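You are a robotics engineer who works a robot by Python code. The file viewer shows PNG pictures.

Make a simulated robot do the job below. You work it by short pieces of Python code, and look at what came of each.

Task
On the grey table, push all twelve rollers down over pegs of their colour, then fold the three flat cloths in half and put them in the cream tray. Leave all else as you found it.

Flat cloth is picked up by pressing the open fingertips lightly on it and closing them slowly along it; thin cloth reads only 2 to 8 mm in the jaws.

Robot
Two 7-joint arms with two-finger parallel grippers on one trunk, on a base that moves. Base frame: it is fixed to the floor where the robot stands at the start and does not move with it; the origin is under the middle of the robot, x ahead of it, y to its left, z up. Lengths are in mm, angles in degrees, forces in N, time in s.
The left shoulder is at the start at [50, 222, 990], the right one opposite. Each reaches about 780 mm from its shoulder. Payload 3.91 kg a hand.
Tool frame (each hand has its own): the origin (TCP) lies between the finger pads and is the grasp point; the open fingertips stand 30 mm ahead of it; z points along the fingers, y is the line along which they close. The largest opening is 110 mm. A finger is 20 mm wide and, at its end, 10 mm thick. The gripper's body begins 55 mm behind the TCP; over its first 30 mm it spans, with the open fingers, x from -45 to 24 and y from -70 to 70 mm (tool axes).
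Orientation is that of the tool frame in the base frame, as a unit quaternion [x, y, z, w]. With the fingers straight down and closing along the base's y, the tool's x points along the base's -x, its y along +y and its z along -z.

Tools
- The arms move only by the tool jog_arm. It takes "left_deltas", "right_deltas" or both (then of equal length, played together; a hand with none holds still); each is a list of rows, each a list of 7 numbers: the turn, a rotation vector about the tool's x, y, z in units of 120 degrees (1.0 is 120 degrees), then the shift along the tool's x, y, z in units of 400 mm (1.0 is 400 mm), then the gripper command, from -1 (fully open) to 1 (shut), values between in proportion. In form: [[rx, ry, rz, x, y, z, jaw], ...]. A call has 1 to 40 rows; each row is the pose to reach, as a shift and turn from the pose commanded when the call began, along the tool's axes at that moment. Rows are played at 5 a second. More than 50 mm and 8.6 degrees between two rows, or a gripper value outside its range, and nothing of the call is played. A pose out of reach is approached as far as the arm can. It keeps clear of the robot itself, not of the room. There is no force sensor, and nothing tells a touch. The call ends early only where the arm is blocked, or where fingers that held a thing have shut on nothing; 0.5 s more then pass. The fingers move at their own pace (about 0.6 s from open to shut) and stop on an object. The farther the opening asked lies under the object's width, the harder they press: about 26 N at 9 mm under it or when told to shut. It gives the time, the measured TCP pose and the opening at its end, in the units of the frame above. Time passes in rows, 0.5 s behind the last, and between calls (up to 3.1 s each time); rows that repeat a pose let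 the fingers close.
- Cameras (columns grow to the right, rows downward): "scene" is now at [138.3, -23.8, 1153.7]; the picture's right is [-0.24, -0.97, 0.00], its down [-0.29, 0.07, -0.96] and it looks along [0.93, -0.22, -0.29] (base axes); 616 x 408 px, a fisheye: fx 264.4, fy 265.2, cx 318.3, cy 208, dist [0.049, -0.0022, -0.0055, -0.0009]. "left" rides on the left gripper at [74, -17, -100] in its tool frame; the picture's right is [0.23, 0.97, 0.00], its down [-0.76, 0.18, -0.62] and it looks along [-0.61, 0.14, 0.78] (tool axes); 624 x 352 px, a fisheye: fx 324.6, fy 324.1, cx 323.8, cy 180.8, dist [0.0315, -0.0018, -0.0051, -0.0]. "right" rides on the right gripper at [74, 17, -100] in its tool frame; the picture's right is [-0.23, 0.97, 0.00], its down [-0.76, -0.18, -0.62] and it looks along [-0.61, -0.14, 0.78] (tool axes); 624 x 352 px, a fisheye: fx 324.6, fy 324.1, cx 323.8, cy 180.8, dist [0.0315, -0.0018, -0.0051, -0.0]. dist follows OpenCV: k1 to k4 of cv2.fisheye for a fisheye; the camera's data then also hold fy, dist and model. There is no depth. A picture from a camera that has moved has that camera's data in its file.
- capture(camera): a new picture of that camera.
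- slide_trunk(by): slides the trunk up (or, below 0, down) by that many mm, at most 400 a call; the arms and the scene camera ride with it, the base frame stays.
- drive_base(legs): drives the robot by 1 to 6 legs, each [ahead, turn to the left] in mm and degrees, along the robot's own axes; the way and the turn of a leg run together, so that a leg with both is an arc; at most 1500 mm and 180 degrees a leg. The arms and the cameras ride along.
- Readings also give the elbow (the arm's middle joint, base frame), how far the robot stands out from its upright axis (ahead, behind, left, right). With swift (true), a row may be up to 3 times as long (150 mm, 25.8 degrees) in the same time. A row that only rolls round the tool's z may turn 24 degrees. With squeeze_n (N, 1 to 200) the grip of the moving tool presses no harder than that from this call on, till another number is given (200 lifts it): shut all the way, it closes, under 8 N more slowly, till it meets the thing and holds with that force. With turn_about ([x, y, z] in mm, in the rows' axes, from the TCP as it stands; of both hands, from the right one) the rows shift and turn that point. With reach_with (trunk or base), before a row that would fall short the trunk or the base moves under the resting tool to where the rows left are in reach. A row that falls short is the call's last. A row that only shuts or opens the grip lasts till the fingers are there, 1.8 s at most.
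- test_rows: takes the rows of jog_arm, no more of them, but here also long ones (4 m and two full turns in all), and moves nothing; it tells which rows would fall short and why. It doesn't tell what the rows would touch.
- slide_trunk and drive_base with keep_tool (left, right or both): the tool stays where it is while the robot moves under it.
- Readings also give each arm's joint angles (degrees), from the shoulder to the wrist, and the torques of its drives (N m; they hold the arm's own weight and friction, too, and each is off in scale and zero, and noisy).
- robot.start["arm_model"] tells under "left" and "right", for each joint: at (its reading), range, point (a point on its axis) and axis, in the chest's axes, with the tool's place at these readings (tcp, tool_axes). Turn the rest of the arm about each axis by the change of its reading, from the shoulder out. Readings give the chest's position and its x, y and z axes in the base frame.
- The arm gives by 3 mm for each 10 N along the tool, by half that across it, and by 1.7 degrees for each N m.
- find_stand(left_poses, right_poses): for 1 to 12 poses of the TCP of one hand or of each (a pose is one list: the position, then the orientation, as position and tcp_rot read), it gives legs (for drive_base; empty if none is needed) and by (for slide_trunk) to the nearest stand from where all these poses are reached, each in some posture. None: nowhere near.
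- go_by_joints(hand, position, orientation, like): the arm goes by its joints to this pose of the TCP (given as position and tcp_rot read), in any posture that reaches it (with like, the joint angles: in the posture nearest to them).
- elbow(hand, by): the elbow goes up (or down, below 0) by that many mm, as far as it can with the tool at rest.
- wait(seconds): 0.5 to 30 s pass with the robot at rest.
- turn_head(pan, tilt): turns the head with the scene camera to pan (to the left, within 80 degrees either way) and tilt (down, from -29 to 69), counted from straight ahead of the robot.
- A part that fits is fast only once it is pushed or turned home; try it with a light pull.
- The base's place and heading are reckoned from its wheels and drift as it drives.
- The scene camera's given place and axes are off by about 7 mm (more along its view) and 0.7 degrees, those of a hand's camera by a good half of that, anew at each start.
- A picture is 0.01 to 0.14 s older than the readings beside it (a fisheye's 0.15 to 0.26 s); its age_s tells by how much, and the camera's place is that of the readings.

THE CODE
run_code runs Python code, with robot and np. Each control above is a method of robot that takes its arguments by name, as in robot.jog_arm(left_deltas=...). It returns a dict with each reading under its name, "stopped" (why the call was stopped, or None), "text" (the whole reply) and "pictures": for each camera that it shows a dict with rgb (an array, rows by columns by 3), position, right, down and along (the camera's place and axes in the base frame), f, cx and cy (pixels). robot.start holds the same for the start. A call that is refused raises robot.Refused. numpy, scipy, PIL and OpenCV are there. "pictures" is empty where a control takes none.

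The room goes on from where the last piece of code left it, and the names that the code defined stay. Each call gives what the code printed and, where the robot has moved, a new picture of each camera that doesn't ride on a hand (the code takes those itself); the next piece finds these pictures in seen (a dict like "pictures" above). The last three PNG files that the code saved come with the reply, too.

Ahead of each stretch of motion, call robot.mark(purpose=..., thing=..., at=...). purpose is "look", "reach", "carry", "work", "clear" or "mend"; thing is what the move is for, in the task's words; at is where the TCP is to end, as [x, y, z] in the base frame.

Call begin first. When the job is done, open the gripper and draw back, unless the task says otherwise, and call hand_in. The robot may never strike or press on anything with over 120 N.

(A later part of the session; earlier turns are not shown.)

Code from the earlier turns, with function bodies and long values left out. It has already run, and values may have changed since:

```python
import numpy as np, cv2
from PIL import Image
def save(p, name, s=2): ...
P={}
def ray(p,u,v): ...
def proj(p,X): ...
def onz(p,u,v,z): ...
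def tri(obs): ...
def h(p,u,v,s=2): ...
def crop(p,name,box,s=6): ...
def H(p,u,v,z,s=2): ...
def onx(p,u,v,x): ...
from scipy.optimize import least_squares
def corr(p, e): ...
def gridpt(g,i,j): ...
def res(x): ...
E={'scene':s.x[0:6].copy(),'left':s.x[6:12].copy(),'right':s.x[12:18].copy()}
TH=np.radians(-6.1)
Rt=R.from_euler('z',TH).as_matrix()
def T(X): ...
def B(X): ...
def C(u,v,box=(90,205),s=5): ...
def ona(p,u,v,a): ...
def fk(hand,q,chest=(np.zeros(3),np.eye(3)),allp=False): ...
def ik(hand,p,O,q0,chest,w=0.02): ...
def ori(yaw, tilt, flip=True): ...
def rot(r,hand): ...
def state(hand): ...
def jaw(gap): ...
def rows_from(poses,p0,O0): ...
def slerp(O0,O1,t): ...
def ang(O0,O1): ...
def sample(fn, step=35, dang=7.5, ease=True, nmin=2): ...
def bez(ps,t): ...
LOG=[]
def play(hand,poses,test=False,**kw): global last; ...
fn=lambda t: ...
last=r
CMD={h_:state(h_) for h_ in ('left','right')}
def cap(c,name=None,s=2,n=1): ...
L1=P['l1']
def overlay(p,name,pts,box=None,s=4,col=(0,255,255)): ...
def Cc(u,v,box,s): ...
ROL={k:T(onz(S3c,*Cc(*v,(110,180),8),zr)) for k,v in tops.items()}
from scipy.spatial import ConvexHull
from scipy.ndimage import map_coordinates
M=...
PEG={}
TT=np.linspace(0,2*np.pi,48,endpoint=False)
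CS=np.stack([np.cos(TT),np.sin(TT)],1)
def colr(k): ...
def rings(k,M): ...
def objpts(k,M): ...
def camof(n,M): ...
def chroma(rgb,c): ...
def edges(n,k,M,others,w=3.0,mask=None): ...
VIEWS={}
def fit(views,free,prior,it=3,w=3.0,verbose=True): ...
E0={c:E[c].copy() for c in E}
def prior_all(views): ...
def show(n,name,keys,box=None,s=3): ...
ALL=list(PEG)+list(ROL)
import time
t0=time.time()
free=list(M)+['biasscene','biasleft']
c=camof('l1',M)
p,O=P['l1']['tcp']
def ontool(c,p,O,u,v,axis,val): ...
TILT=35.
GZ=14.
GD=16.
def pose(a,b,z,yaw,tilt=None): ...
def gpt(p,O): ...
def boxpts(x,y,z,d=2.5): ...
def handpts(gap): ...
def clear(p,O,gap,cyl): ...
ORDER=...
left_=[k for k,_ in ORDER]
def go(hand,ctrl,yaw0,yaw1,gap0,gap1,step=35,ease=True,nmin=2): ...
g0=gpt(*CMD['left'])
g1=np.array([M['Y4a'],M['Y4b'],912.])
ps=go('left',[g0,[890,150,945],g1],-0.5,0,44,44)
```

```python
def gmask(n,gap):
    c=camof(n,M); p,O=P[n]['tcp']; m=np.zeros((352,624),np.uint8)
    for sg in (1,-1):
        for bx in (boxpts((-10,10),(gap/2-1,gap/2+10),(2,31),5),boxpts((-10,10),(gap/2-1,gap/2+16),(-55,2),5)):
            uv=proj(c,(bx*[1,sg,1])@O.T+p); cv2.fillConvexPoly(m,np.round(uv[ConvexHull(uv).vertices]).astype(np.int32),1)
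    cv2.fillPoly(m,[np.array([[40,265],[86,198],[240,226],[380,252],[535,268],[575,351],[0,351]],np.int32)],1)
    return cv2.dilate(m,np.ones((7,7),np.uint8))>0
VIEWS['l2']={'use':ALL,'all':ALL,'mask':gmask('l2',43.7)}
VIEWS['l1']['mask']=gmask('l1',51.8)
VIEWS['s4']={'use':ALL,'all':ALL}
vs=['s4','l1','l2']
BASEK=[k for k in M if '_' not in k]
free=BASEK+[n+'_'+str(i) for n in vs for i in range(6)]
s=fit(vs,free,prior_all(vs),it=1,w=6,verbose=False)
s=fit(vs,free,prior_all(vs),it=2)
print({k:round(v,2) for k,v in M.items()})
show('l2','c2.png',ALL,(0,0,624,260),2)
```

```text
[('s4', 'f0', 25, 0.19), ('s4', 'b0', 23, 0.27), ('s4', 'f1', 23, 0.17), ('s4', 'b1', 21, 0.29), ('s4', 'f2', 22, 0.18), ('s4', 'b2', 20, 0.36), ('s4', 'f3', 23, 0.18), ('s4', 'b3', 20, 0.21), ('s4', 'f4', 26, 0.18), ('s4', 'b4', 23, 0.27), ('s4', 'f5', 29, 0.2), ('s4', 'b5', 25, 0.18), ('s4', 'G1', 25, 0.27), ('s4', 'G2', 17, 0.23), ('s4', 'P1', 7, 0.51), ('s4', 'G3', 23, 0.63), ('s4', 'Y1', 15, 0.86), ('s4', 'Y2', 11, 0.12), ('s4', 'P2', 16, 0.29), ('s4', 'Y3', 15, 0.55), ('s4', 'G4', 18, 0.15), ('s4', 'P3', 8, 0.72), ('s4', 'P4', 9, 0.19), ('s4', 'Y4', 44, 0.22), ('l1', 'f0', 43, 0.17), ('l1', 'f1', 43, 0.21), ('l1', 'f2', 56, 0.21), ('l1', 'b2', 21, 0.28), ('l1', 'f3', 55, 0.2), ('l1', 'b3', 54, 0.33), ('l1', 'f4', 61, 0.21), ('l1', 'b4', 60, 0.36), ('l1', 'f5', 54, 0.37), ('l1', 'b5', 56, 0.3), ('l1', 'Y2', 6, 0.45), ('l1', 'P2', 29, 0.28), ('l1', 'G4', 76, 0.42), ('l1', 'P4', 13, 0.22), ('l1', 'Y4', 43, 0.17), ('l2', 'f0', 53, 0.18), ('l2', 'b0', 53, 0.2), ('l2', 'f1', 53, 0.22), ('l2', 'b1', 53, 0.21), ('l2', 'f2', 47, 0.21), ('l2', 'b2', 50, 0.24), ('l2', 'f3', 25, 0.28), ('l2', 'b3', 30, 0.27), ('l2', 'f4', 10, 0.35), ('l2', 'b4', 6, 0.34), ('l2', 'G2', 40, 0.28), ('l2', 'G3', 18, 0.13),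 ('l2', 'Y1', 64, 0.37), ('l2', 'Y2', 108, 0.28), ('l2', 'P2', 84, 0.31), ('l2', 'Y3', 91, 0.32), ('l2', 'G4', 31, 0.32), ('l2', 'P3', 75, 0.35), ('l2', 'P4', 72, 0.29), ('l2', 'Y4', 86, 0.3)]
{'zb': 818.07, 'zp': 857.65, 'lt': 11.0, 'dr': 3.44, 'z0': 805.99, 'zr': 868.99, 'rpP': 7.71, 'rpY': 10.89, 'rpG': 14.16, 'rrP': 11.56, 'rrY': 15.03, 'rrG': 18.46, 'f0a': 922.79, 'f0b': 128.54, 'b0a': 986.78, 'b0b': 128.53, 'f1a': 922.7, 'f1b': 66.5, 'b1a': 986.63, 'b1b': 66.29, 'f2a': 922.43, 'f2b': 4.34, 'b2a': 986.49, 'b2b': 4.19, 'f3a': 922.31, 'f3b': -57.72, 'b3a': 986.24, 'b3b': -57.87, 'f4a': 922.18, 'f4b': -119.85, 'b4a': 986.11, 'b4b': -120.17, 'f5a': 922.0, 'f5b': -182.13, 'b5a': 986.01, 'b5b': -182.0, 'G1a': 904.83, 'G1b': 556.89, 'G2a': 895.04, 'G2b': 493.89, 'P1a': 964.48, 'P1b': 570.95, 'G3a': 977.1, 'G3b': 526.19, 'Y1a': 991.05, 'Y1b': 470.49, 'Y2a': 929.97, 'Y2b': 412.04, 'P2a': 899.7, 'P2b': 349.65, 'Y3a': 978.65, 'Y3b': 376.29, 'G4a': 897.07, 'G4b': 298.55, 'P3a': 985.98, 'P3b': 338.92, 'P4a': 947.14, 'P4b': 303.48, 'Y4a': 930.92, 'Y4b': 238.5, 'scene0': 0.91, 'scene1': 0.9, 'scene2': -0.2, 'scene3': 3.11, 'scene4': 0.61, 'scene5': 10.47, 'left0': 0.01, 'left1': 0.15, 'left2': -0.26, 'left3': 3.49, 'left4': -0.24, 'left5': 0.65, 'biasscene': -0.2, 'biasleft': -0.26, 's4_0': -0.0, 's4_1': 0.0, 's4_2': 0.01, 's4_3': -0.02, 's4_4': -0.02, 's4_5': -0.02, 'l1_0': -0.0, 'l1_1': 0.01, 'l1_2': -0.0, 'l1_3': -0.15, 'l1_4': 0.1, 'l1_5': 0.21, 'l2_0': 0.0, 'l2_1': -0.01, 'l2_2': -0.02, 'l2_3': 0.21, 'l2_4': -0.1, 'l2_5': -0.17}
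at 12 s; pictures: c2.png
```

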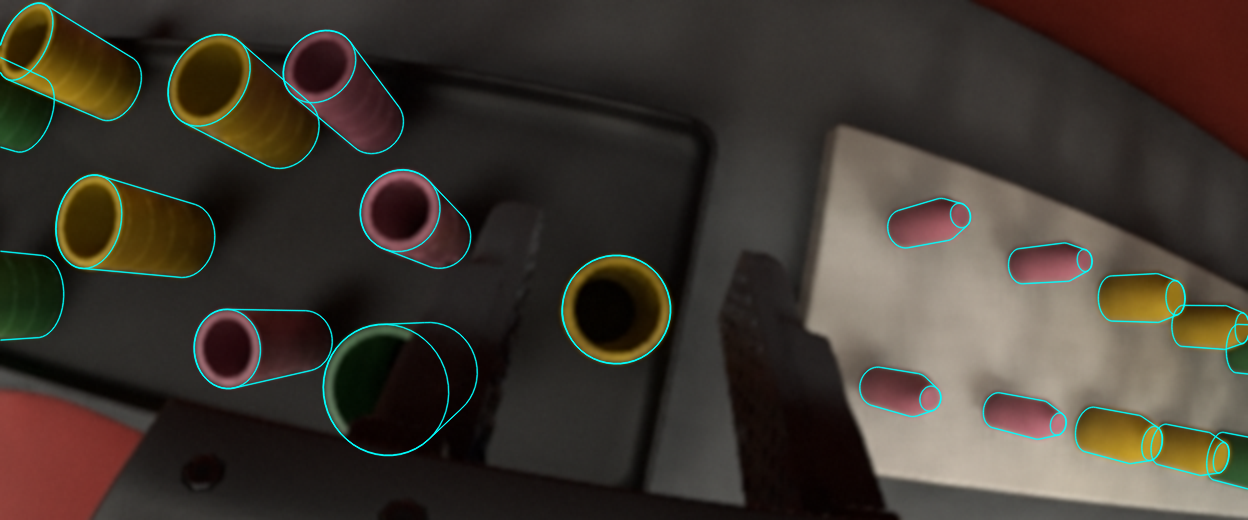

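```python
def grasp(k,yaw,gap,sq=20):
    g0=gpt(*CMD['left']); err=gpt(*state('left'))-g0
    g1=np.array([M[k+'a'],M[k+'b'],M['zr']-GD]); g1[:2]-=0.5*err[:2]
    ps=go('left',[g0,[g1[0],g1[1],(g0[2]+g1[2])/2+10],g1],yaw,yaw,gap,gap,step=22)
    ps+=[ps[-1],(ps[-1][0],ps[-1][1],0)]
    robot.mark(purpose='reach',thing=CN[k[0]]+' roller',at=ps[-1][0].tolist())
    return play('left',ps,squeeze_n=sq)
CN={'P':'pink','Y':'yellow','G':'green'}
r=grasp('Y4',0,44)
cap('left','l3',n=3); print(gpt(*state('left')))
```

```text
left n 6 T [922.7, 238.4, 865.0] err [-0.2, 0.4, 0.5] 0.28 gap 28.3 elbow [608.0, 440.0, 1003.0]
[930.7 238.3 853.5]
at 14 s; pictures: scene, l3.png
```

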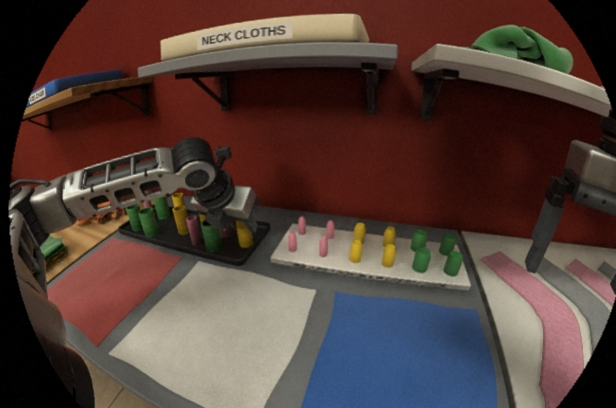

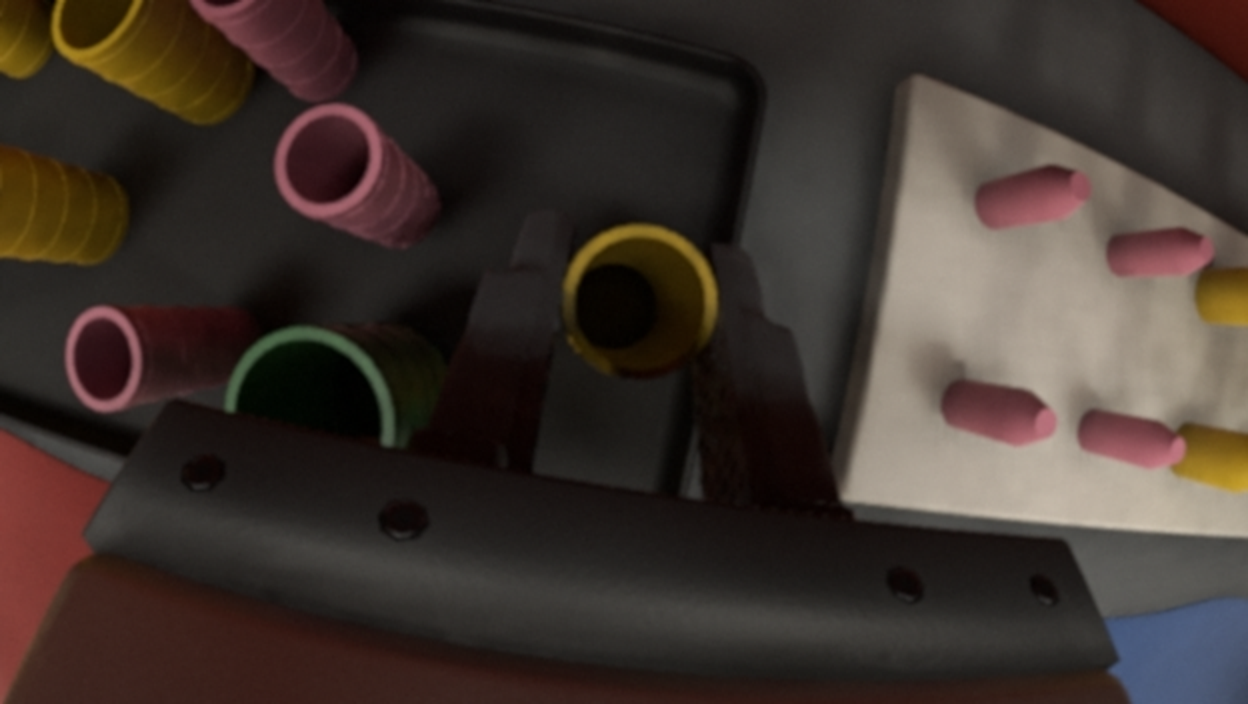

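```python
def rounded(wp,rad):
    wp=[np.array(w,float) for w in wp]; rad=np.broadcast_to(rad,(max(len(wp)-2,1),)); pts=[wp[0]]
    for i in range(1,len(wp)-1):
        a,b,c=wp[i-1],wp[i],wp[i+1]; la,lc=np.linalg.norm(a-b),np.linalg.norm(c-b)
        ra=min(rad[i-1],la*(0.5 if i>1 else 0.95)); rc=min(rad[i-1],lc*(0.5 if i<len(wp)-2 else 0.95))
        pts+=[bez([b+(a-b)/max(la,1e-6)*ra,b,b+(c-b)/max(lc,1e-6)*rc],t) for t in np.linspace(0,1,12)]
    pts=np.array(pts+[wp[-1]]); s_=np.r_[0,np.linalg.norm(np.diff(pts,axis=0),axis=1).cumsum()+1e-9*np.arange(1,len(pts))]
    return lambda t:np.array([np.interp(t*s_[-1],s_,pts[:,i]) for i in range(3)])
def sstep(t,a,b): u=np.clip((t-a)/(b-a),0,1); return u*u*(3-2*u)
def route(wp,rad,yaw0,yaw1,gap0,gap1,step=38,yr=(0.1,0.95),gr=(0,0.3)):
    cv=rounded(wp,rad)
    def fn(t):
        p,O=pose(*cv(t),yaw0+(yaw1-yaw0)*sstep(t,*yr)); return p,O,gap0+(gap1-gap0)*sstep(t,*gr)
    return sample(fn,step=step)
def held(n,c):
    # fit the held roller's top rim (outer) and the far hole; returns centres in table axes
    cam=camof(n,M); p,O=P[n]['tcp']; g=gpt(p,O); img=cam['rgb'].astype(float); ch_=chroma(img,c)
    x=np.array([g[0],g[1],g[2]+GD]); rr=M['rr'+c]; ss=np.linspace(-4,4,33)
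    for _ in range(4):
        ring=lambda x,r_=rr:np.c_[x[:2]+r_*CS,np.full(48,x[2])]@Rt.T
        uv=proj(cam,ring(x)); nn=uv-uv.mean(0); nn/=np.linalg.norm(nn,axis=1)[:,None]; ok=[];Q=[]
        for i in range(48):
            pts=uv[i]+ss[:,None]*nn[i]; f=map_coordinates(ch_,[pts[:,1],pts[:,0]],order=3,prefilter=False); gq=-np.gradient(f,ss)
            if f.max()-f[-4:].mean()<8: continue
            gg=np.clip(gq-0.4*gq.max(),0,None); Q.append(uv[i]+nn[i]*(gg*ss).sum()/gg.sum()); ok.append(i)
        Q=np.array(Q)
        s=least_squares(lambda x:np.r_[((proj(cam,ring(x))[ok]-Q)*nn[ok]).sum(1)+M['biasleft'],(x[2]-g[2]-GD)/3],x,loss='soft_l1',f_scale=.5); x=s.x
    return x,x-g,len(ok),round(float(np.sqrt((s.fun**2).mean())),2)
print(held('l3','Y'))
g0=gpt(*CMD['left']); pg='b3'; g1=np.array([M[pg+'a'],M[pg+'b'],M['zp']+6+47.5])
ps=route([g0,[g0[0],g0[1],925],[g1[0]-25,g1[1]+25,925],g1],[45,40],0,-8,0,0)
robot.mark(purpose='carry',thing='yellow roller',at=ps[-1][0].tolist())
r=play('left',ps); cap('left','l4',n=3); print(held('l4','Y'))
```

```text
(array([931.4, 238.2, 867. ]), array([ 0.7, -0.2, 13.5]), 45, 0.67)
left n 11 T [978.3, -56.6, 922.7] err [0.1, 0.2, 0.1] 0.26 gap 28.0 elbow [761.0, 225.0, 1086.0]
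(array([987.3, -60.1, 914.5]), array([ 1. , -2.4,  3.3]), 29, 1.68)
at 17 s; pictures: scene, l4.png
```

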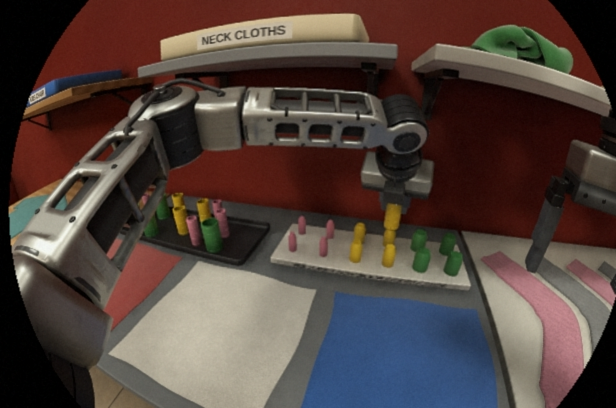

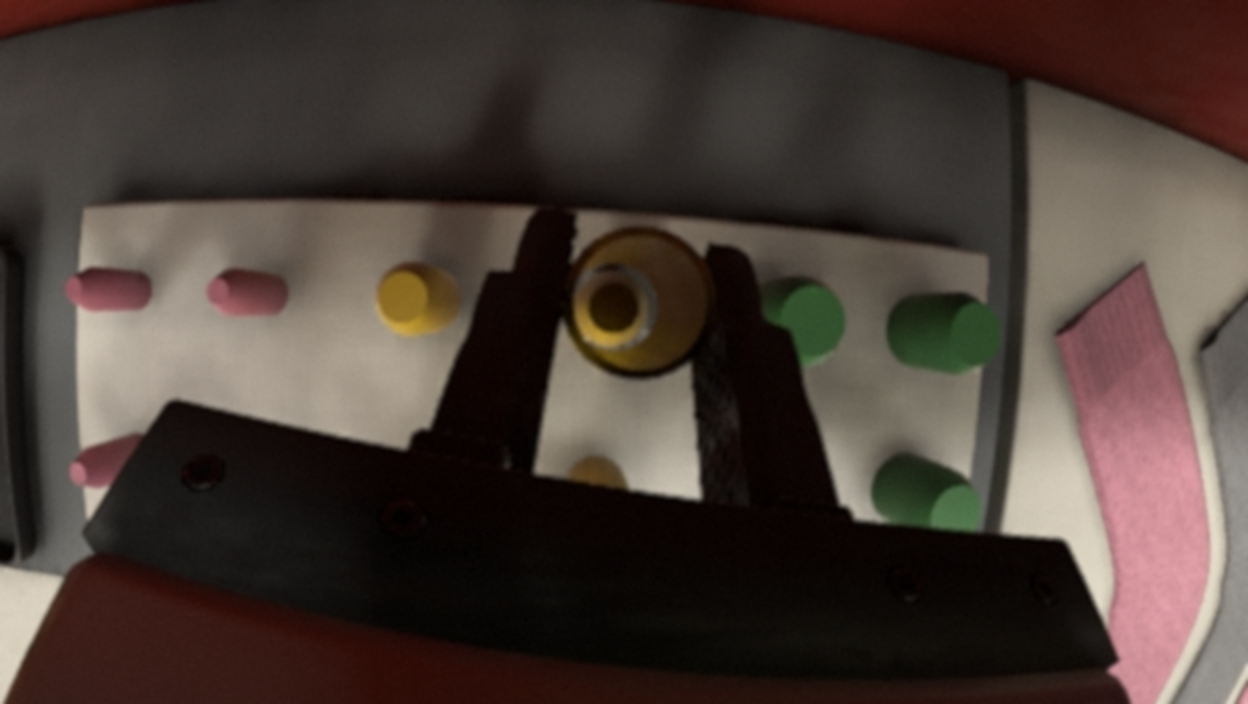

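```python
crop(P['l4'],'c1.png',(250,90,390,210),6)
print(last['left_joint torques'])
g0=gpt(*CMD['left']); seat=M['zb']+47.5
ps=[(*pose(g0[0],g0[1],z,-8),0) for z in (g0[2]-9,g0[2]-20,g0[2]-31,seat+5,seat-2)]
robot.mark(purpose='work',thing='yellow roller',at=ps[-1][0].tolist())
r=play('left',ps); print(gpt(*state('left')),seat,r['left_joint torques'])
cap('left','l5',n=3); p=cap('scene',n=3); crop(p,'c2.png',(340,170,480,290),6)
```

```text
[16.78, -1.73, 5.63, -2.41, -0.71, 0.2, 0.01]
left n 5 T [977.9, -56.1, 876.9] err [-0.4, 0.7, 1.9] 0.26 gap 28.0 elbow [767.0, 226.0, 1069.0]
[985.9 -57.2 865.4] 865.5748490518082 [14.01, -2.89, 4.83, -1.72, -0.5, 0.19, 0.06]
at 18 s; pictures: scene, c1.png, l5.png, c2.png
```

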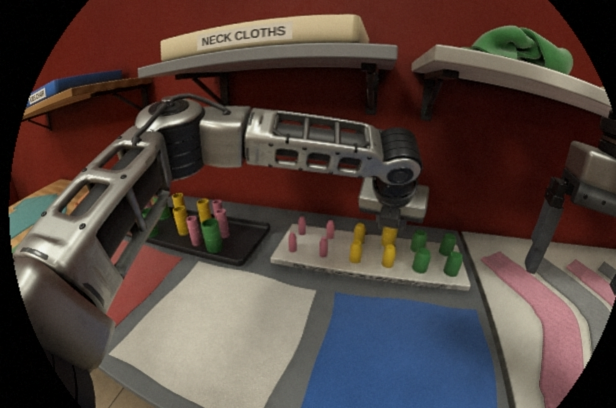

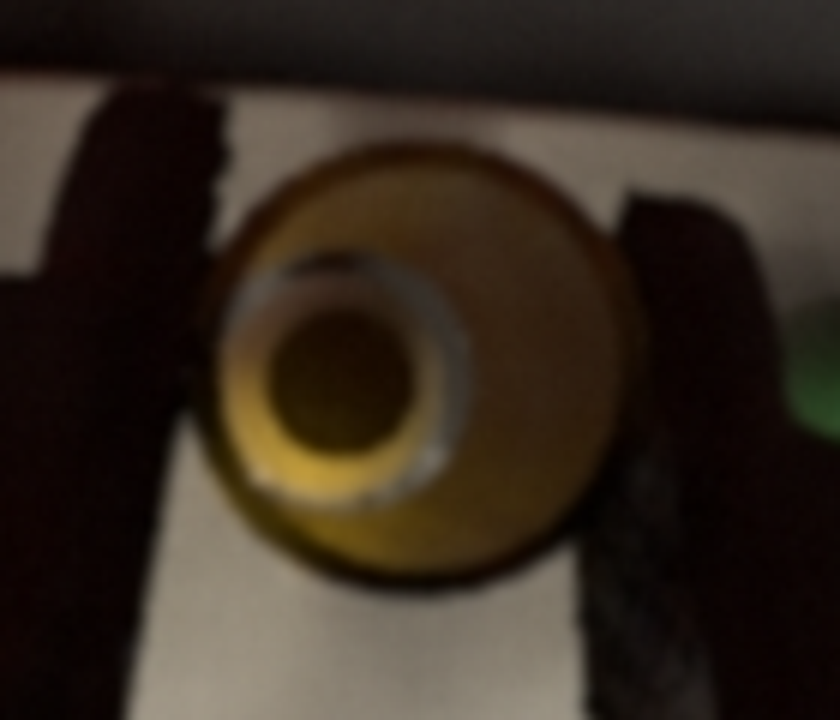

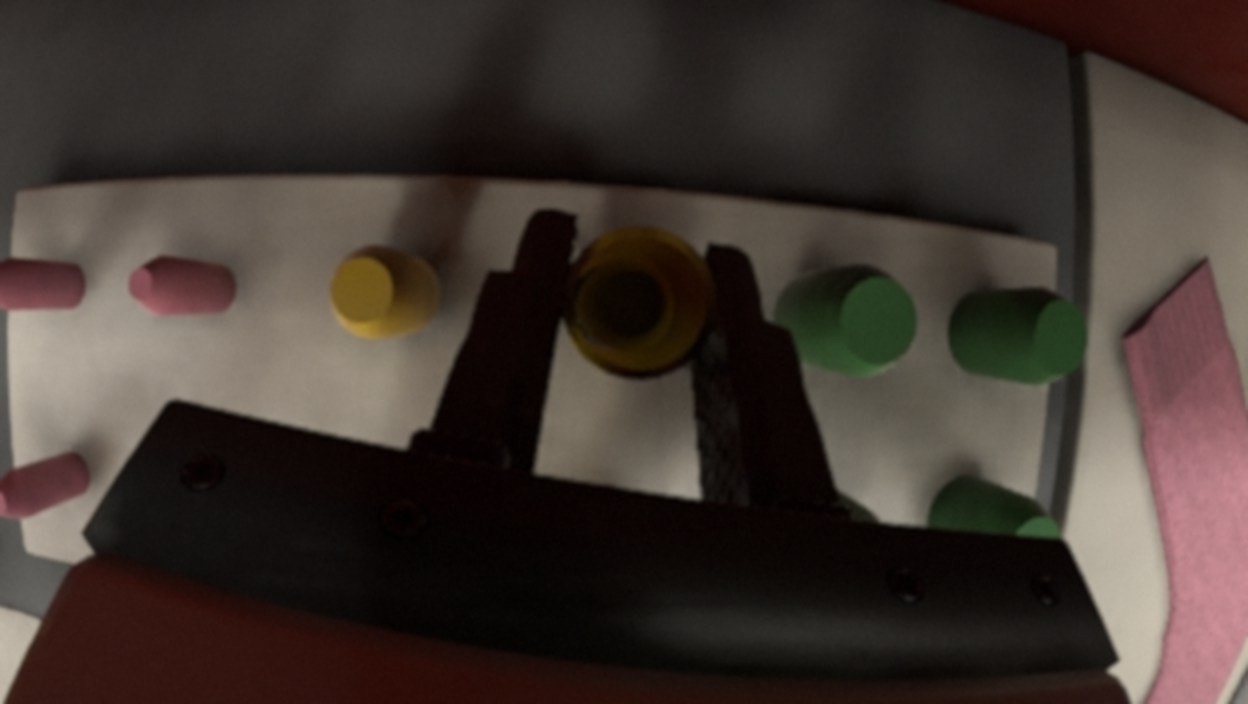

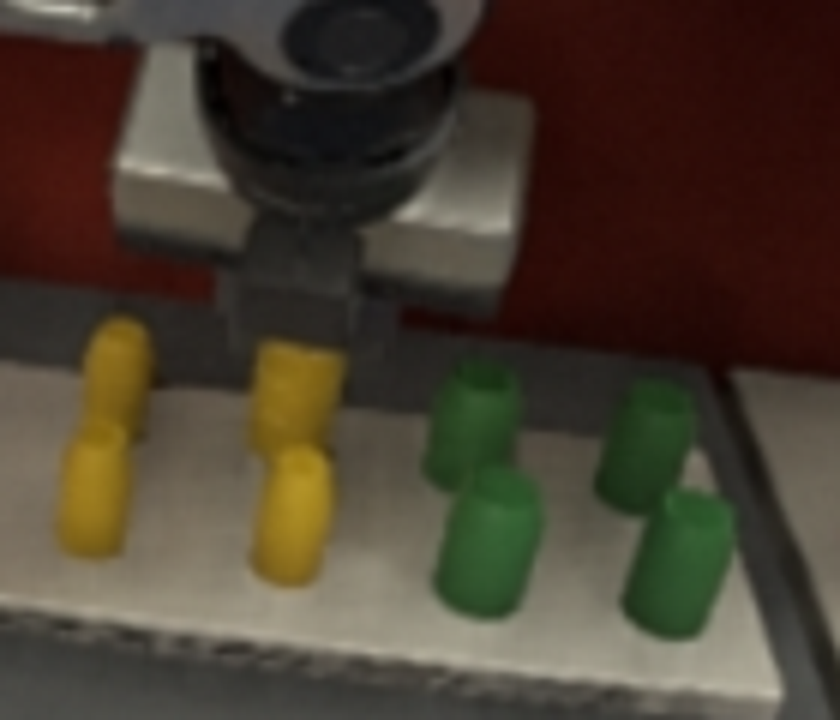

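```python
def hd(yaw): return np.array([np.cos(np.radians(yaw)),np.sin(np.radians(yaw)),0])
gs=np.array([g0[0],g0[1],865.4])
ps=[(*pose(*(gs+d*(0.28*hd(-8)-[0,0,1])),-8),0) for d in (5,8)]
r=play('left',ps); print(gpt(*state('left')),seat,r['left_joint torques'])
cap('left','l6',n=3);
```

```text
left n 2 T [978.8, -56.7, 876.8] err [-1.7, 0.4, 7.9] 0.4 gap 27.7 elbow [767.0, 225.0, 1068.0]
[986.8 -57.8 865.4] 865.5748490518082 [7.34, -2.94, 2.33, -0.33, 0.33, 0.22, 0.01]
at 19 s; pictures: scene, l6.png
```

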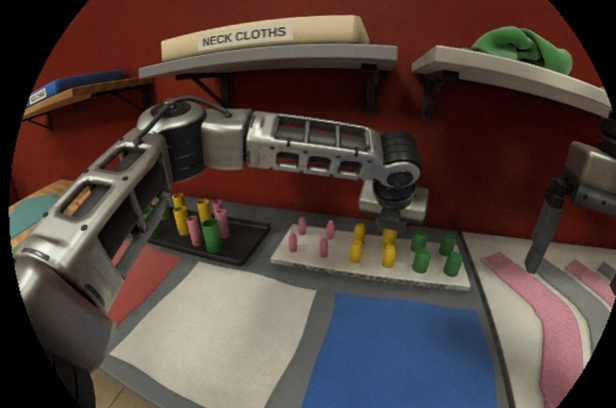

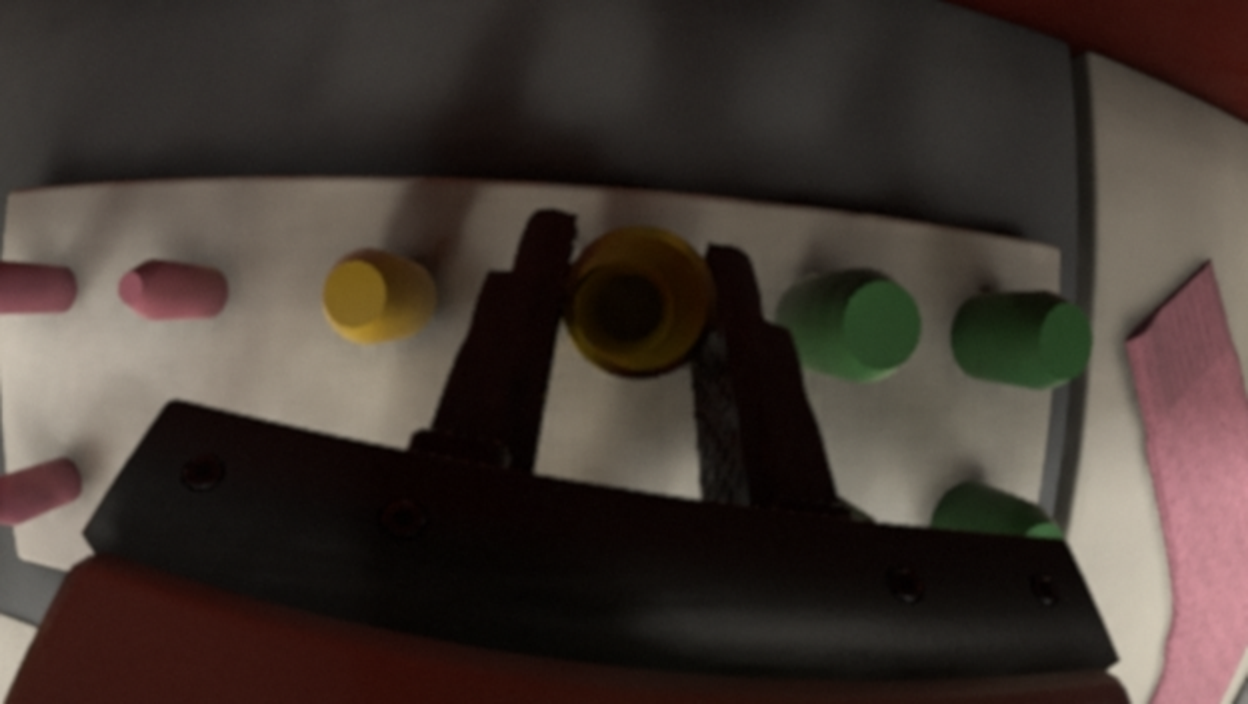

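```python
print(last['chest position'],last['chest axes'])
def locate(n,use,allk,gap,w=5):
    VIEWS[n]={'use':use,'all':allk,'mask':gmask(n,gap)}
    fr=[n+'_'+str(i) for i in range(6)]
    fit([n],fr,lambda m:np.array([m.get(k,0)/sg for k,sg in zip(fr,[.15,.15,.2,3,3,4])]),it=3,w=w,verbose=False)
    d=T(camof(n,M)['position']-corr(P[n],np.array([M['left'+str(i)] for i in range(6)]))['position'])
    return d,np.round([M[k] for k in fr],2).tolist()
np.set_printoptions(precision=2,suppress=True)
for n in ('l3','l4','l5','l6'):
    use=[k for k in PEG if k!='b3']+([k for k in ROL if k!='Y4'] if n=='l3' else [])
    print(n,gpt(*P[n]['tcp']),locate(n,use,use,28))
show('l6','c1.png',list(PEG),(0,60,624,300),2)
a=np.concatenate([P[n]['rgb'][100:200,265:375] for n in ('l3','l4','l5','l6')],1).astype(float)
a=(255*(a/255)**0.6).astype(np.uint8); Image.fromarray(a).resize((440*3,300),Image.BICUBIC).save('c2.png')
```

```text
[370.7, -71.8, 991.2] [[0.9299, -0.3678, 0.0015], [0.3678, 0.9299, 0.0002], [-0.0014, 0.0004, 1.0]]
l3 [930.69 238.34 853.51] (array([-0.24,  0.45, -0.02]), [0.02, -0.03, -0.05, -0.49, 0.16, -0.03])
l4 [986.31 -57.61 911.24] (array([ 1.28, -0.05, -0.14]), [-0.17, -0.01, -0.06, 0.1, -1.28, 0.06])
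l5 [985.87 -57.18 865.44] (array([0.68, 0.05, 3.03]), [-0.14, -0.09, -0.07, 0.38, -0.47, -3.05])
l6 [986.78 -57.79 865.37] (array([ 0.92,  0.24, -0.31]), [-0.13, -0.04, -0.09, -0.23, -0.95, 0.22])
at 19 s; pictures: c1.png, c2.png
```

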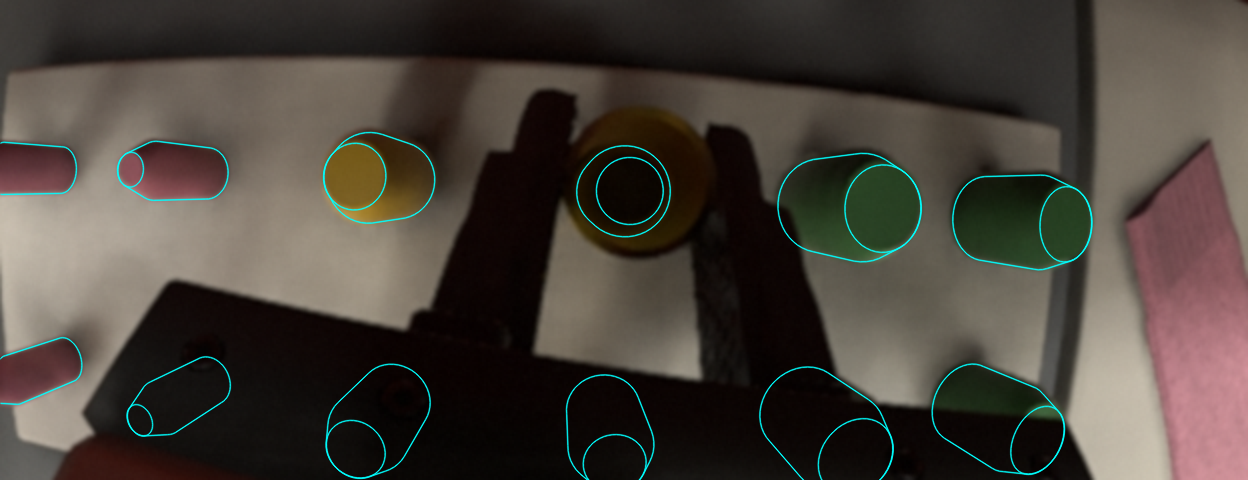

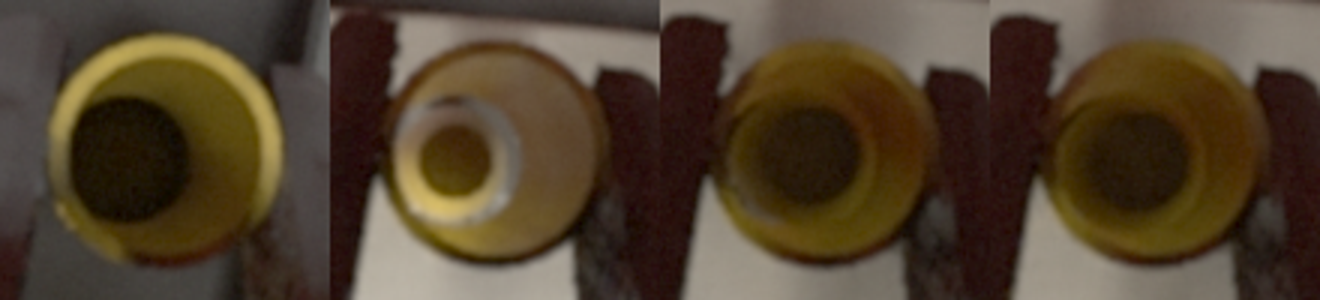

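```python
for n in ('l2','l3','l4','l5','l6'):
    p,O=P[n]['tcp']; print(n,T(P[n]['position']),T(p+O@[74,-17,-100]),P[n]['age_s'])
for i in range(3):
    r=robot.capture(camera='left'); print(r.keys(), r['text'], T(r['pictures']['left']['position']))
cap('left','l7',n=3); use=[k for k in PEG if k!='b3']; print(locate('l7',use,use,28))
```

```text
l2 [ 924.83  256.93 1048.  ] [ 925.33  256.4  1047.96] 0.216
l3 [925.63 256.11 989.4 ] [926.31 255.87 989.29] 0.197
l4 [ 983.31  -39.94 1047.1 ] [ 983.79  -40.53 1047.11] 0.194
l5 [ 982.64  -39.3  1001.3 ] [ 983.25  -39.76 1001.28] 0.193
l6 [ 983.07  -39.56 1001.4 ] [ 983.64  -40.36 1001.19] 0.192
dict_keys(['stopped', 'text', 'taken', 'pictures']) taken [ 983.07  -39.56 1001.4 ]
dict_keys(['stopped', 'text', 'taken', 'pictures']) taken [ 983.07  -39.56 1001.4 ]
dict_keys(['stopped', 'text', 'taken', 'pictures']) taken [ 983.07  -39.56 1001.4 ]
(array([ 1.  ,  0.3 , -0.31]), [-0.17, -0.02, -0.09, -0.29, -1.03, 0.2])
at 19 s; pictures: l7.png
```

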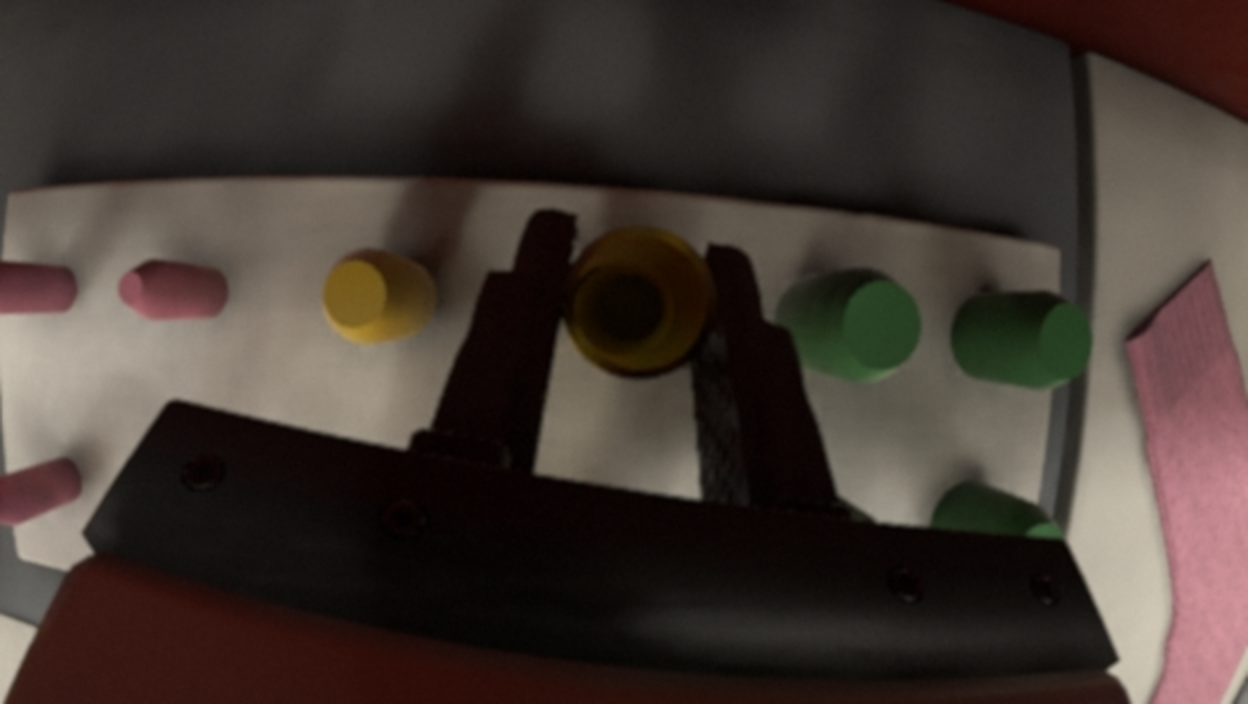

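```python
r=play('left',[(*pose(*gs,-8),0)])
r=play('left',[(*pose(*(gs+[0,0,d]),-8),0) for d in (0,3,7,10)],squeeze_n=1.5)
print(gpt(*state('left')),r['left_joint torques'])
cap('left','l8',n=3); p=cap('scene',n=3); crop(p,'c2.png',(340,170,480,290),6)
a=np.concatenate([P[n]['rgb'][100:200,265:375] for n in ('l7','l8')],1).astype(float)
a=(255*(a/255)**0.6).astype(np.uint8); Image.fromarray(a).resize((220*5,500),Image.BICUBIC).save('c1.png')
```

```text
left n 1 T [977.5, -56.2, 876.9] err [-0.8, 0.5, 0.0] 0.17 gap 27.7 elbow [767.0, 226.0, 1068.0]
left n 4 T [977.2, -56.1, 886.7] err [-1.1, 0.7, -0.2] 0.17 gap 28.3 elbow [766.0, 227.0, 1072.0]
[985.16 -57.16 875.24] [16.93, -1.33, 5.81, -2.18, -0.73, 0.12, 0.0]
at 21 s; pictures: scene, l8.png, c2.png, c1.png
```

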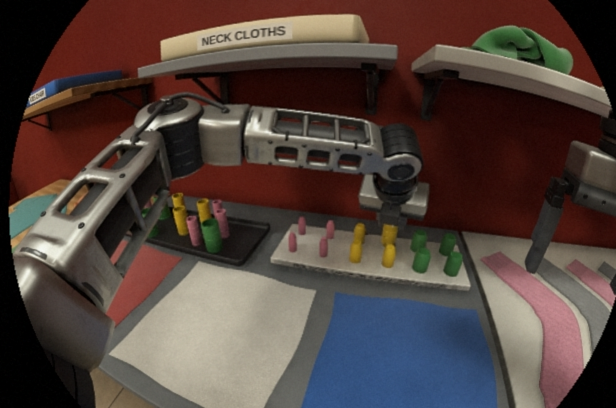

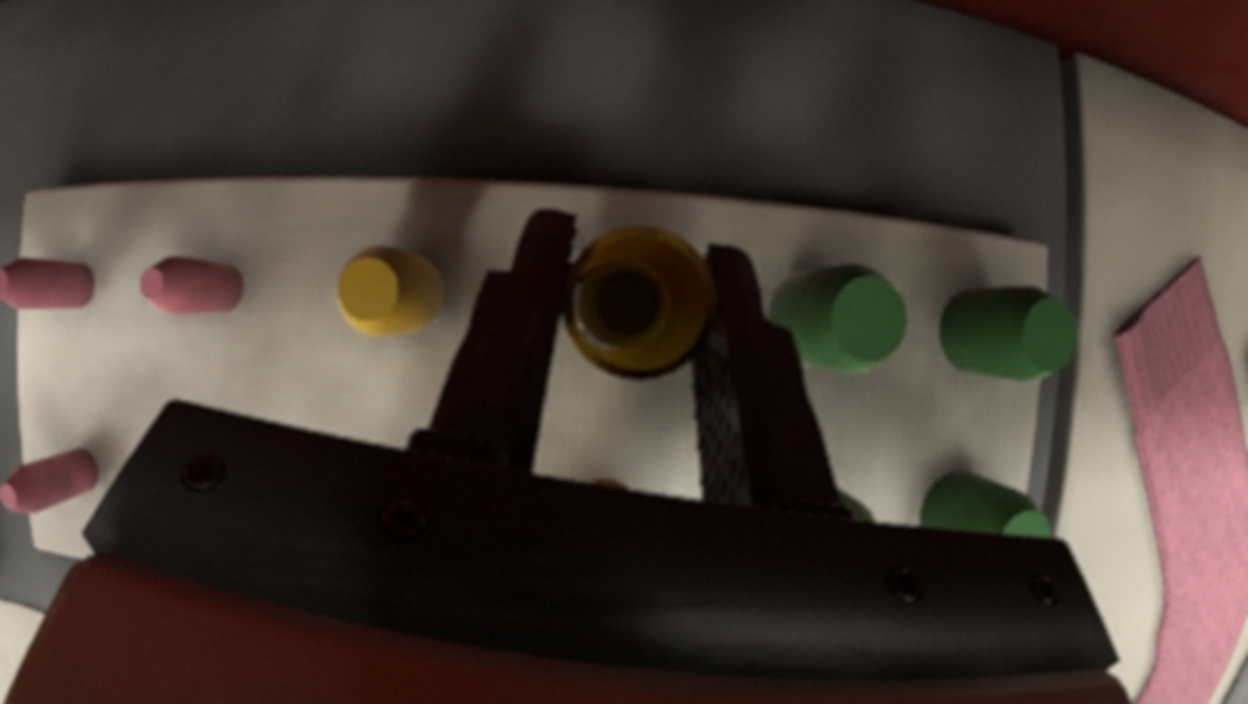

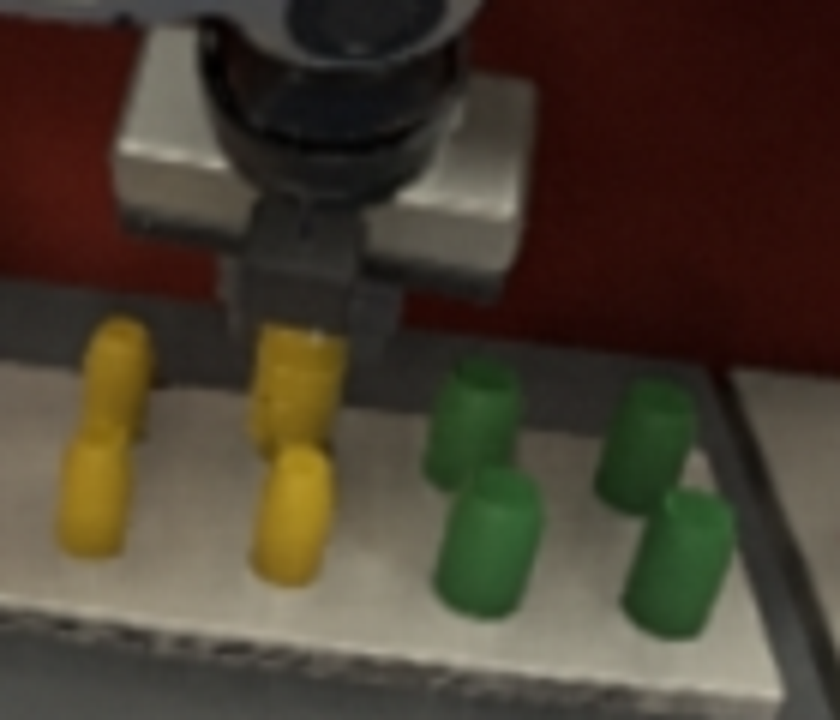

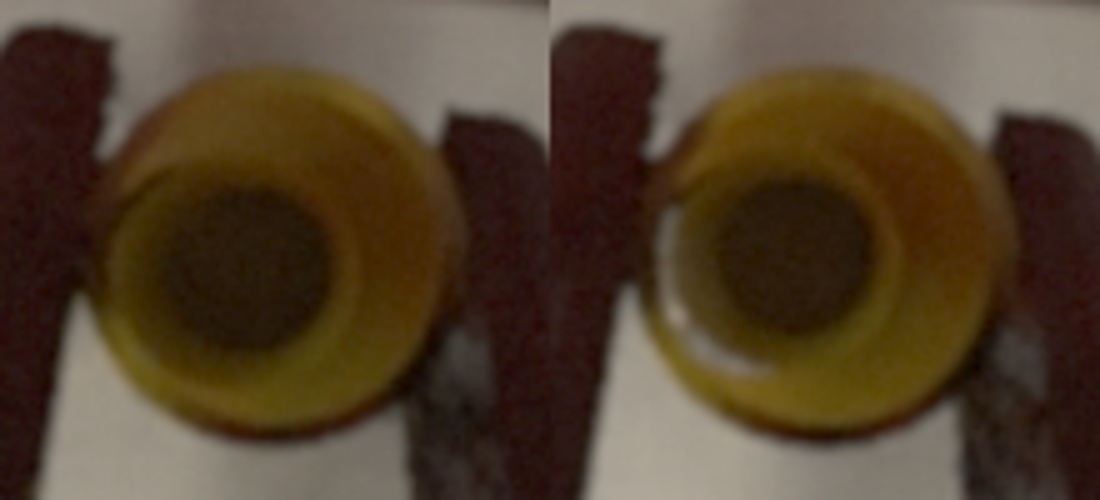

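```python
robot.mark(purpose='mend',thing='yellow roller',at=pose(*gs,-8)[0].tolist())
r=play('left',[(*pose(gs[0],gs[1],z,-8),0) for z in (885,900,908,908,900,888,877,869,865.4)],squeeze_n=200)
print(gpt(*state('left')),r['left_joint torques'],r['chest position'])
cap('left','l9',n=1); print(locate('l9',use,use,28))
```

```text
left n 9 T [977.6, -56.2, 877.3] err [-0.7, 0.5, 0.4] 0.27 gap 27.7 elbow [766.0, 226.0, 1069.0]
[985.58 -57.31 865.84] [16.21, -2.39, 5.85, -2.02, -0.79, 0.22, 0.06] [371.8, -72.3, 989.2]
(array([0.93, 0.23, 2.35]), [-0.15, -0.06, -0.05, 0.13, -0.77, -2.41])
at 23 s; pictures: scene, l9.png
```

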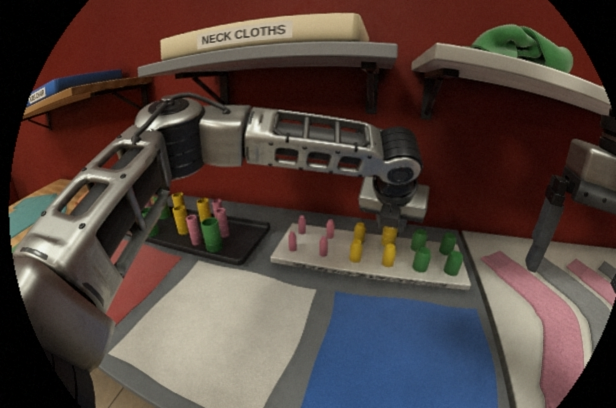

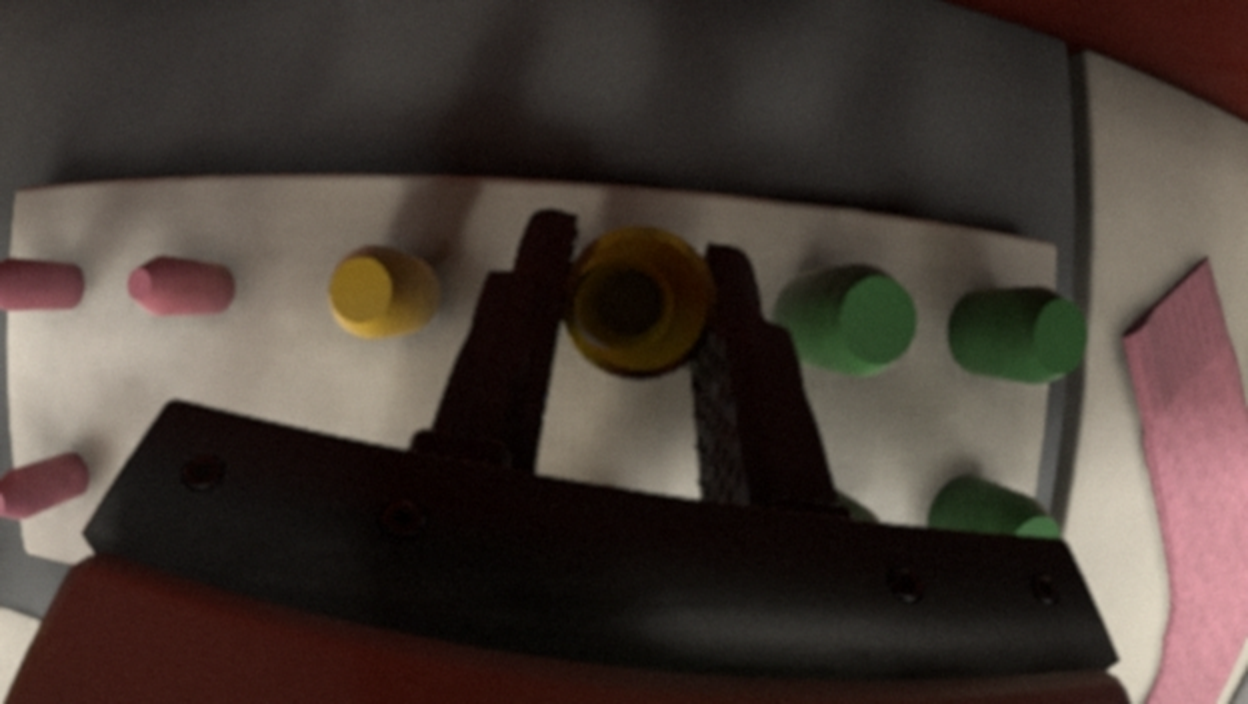

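```python
cap('left','l10',n=1); print(T(P['l10']['position']),T(P['l9']['position']),P['l9']['age_s'],P['l10']['age_s']); print(locate('l10',use,use,28))
print(locate('l8',use,use,28))
for l in LOG: print(np.round(gpt(*l[1]),1),np.round(gpt(l[2],l[3]),1),l[4],l[5])
```

```text
[ 982.47  -39.62 1001.8 ] [ 982.47  -39.62 1001.8 ] 0.222 0.222
(array([0.82, 0.21, 2.38]), [-0.1, -0.06, -0.05, 0.14, -0.65, -2.44])
(array([ 1.05,  0.26, -1.7 ]), [-0.16, -0.03, -0.07, -0.42, -1.18, 1.57])
[377.  271.7 950.5] [377.1 271.8 950.9] 51.8 [8.66, -6.6, 5.04, -2.96, -0.88, 0.04, 0.02]
[930.7 238.3 912. ] [930.8 239.3 912.2] 43.7 [8.25, -8.41, 5.91, -0.81, -0.72, 0.31, 0.05]
[930.9 238.  853. ] [930.7 238.3 853.5] 28.3 [8.01, -7.79, 6.12, -0.85, -0.47, 0.34, 0.04]
[986.2 -57.9 911.2] [986.3 -57.6 911.2] 28.0 [16.78, -1.73, 5.63, -2.41, -0.71, 0.2, 0.01]
[986.2 -57.9 863.6] [985.9 -57.2 865.4] 28.0 [14.01, -2.89, 4.83, -1.72, -0.5, 0.19, 0.06]
[988.5 -58.2 857.4] [986.8 -57.8 865.4] 27.7 [7.34, -2.94, 2.33, -0.33, 0.33, 0.22, 0.01]
[986.2 -57.9 865.4] [985.5 -57.3 865.4] 27.7 [15.33, -2.19, 5.6, -2.66, -0.54, 0.05, -0.03]
[986.2 -57.9 875.4] [985.2 -57.2 875.2] 28.3 [16.93, -1.33, 5.81, -2.18, -0.73, 0.12, 0.0]
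[986.2 -57.9 865.4] [985.6 -57.3 865.8] 27.7 [16.21, -2.39, 5.85, -2.02, -0.79, 0.22, 0.06]
at 23 s; pictures: l10.png
```

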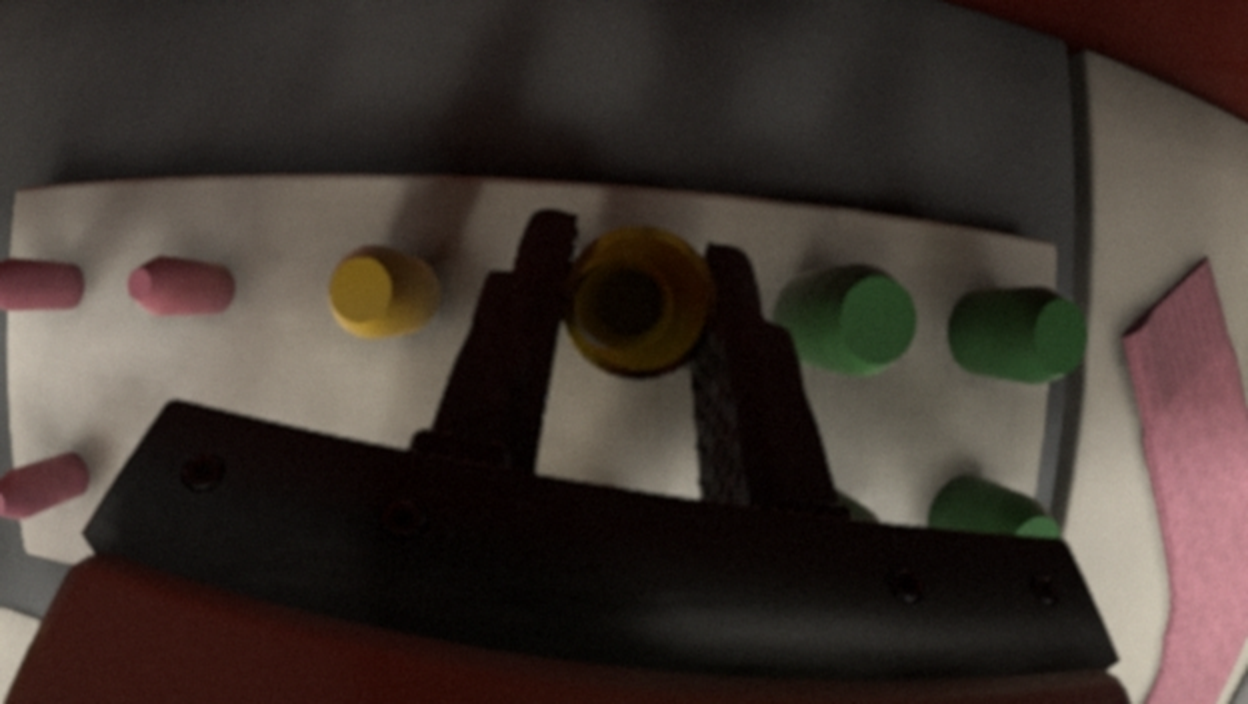

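```python
robot.mark(purpose='work',thing='yellow roller',at=pose(*gs,-8)[0].tolist())
r=play('left',[(*pose(*(gs+d*(0.2*hd(-8)-[0,0,1])),-8),0) for d in (7,13,17,19)])
print(gpt(*state('left')),r['left_joint torques'],r['chest position'])
cap('left','l11',n=1); print(locate('l11',use,use,28)); g_pr=gpt(*state('left'))
```

```text
left n 4 T [978.6, -56.5, 876.3] err [-3.4, 0.8, 18.4] 1.11 gap 27.7 elbow [767.0, 226.0, 1066.0]
[986.81 -57.68 864.98] [-1.92, -3.14, -1.82, -0.92, 1.36, 0.42, 0.02] [369.4, -71.6, 989.5]
(array([0.91, 0.08, 0.01]), [-0.25, -0.07, -0.16, -0.03, -0.91, -0.07])
at 24 s; pictures: scene, l11.png
```

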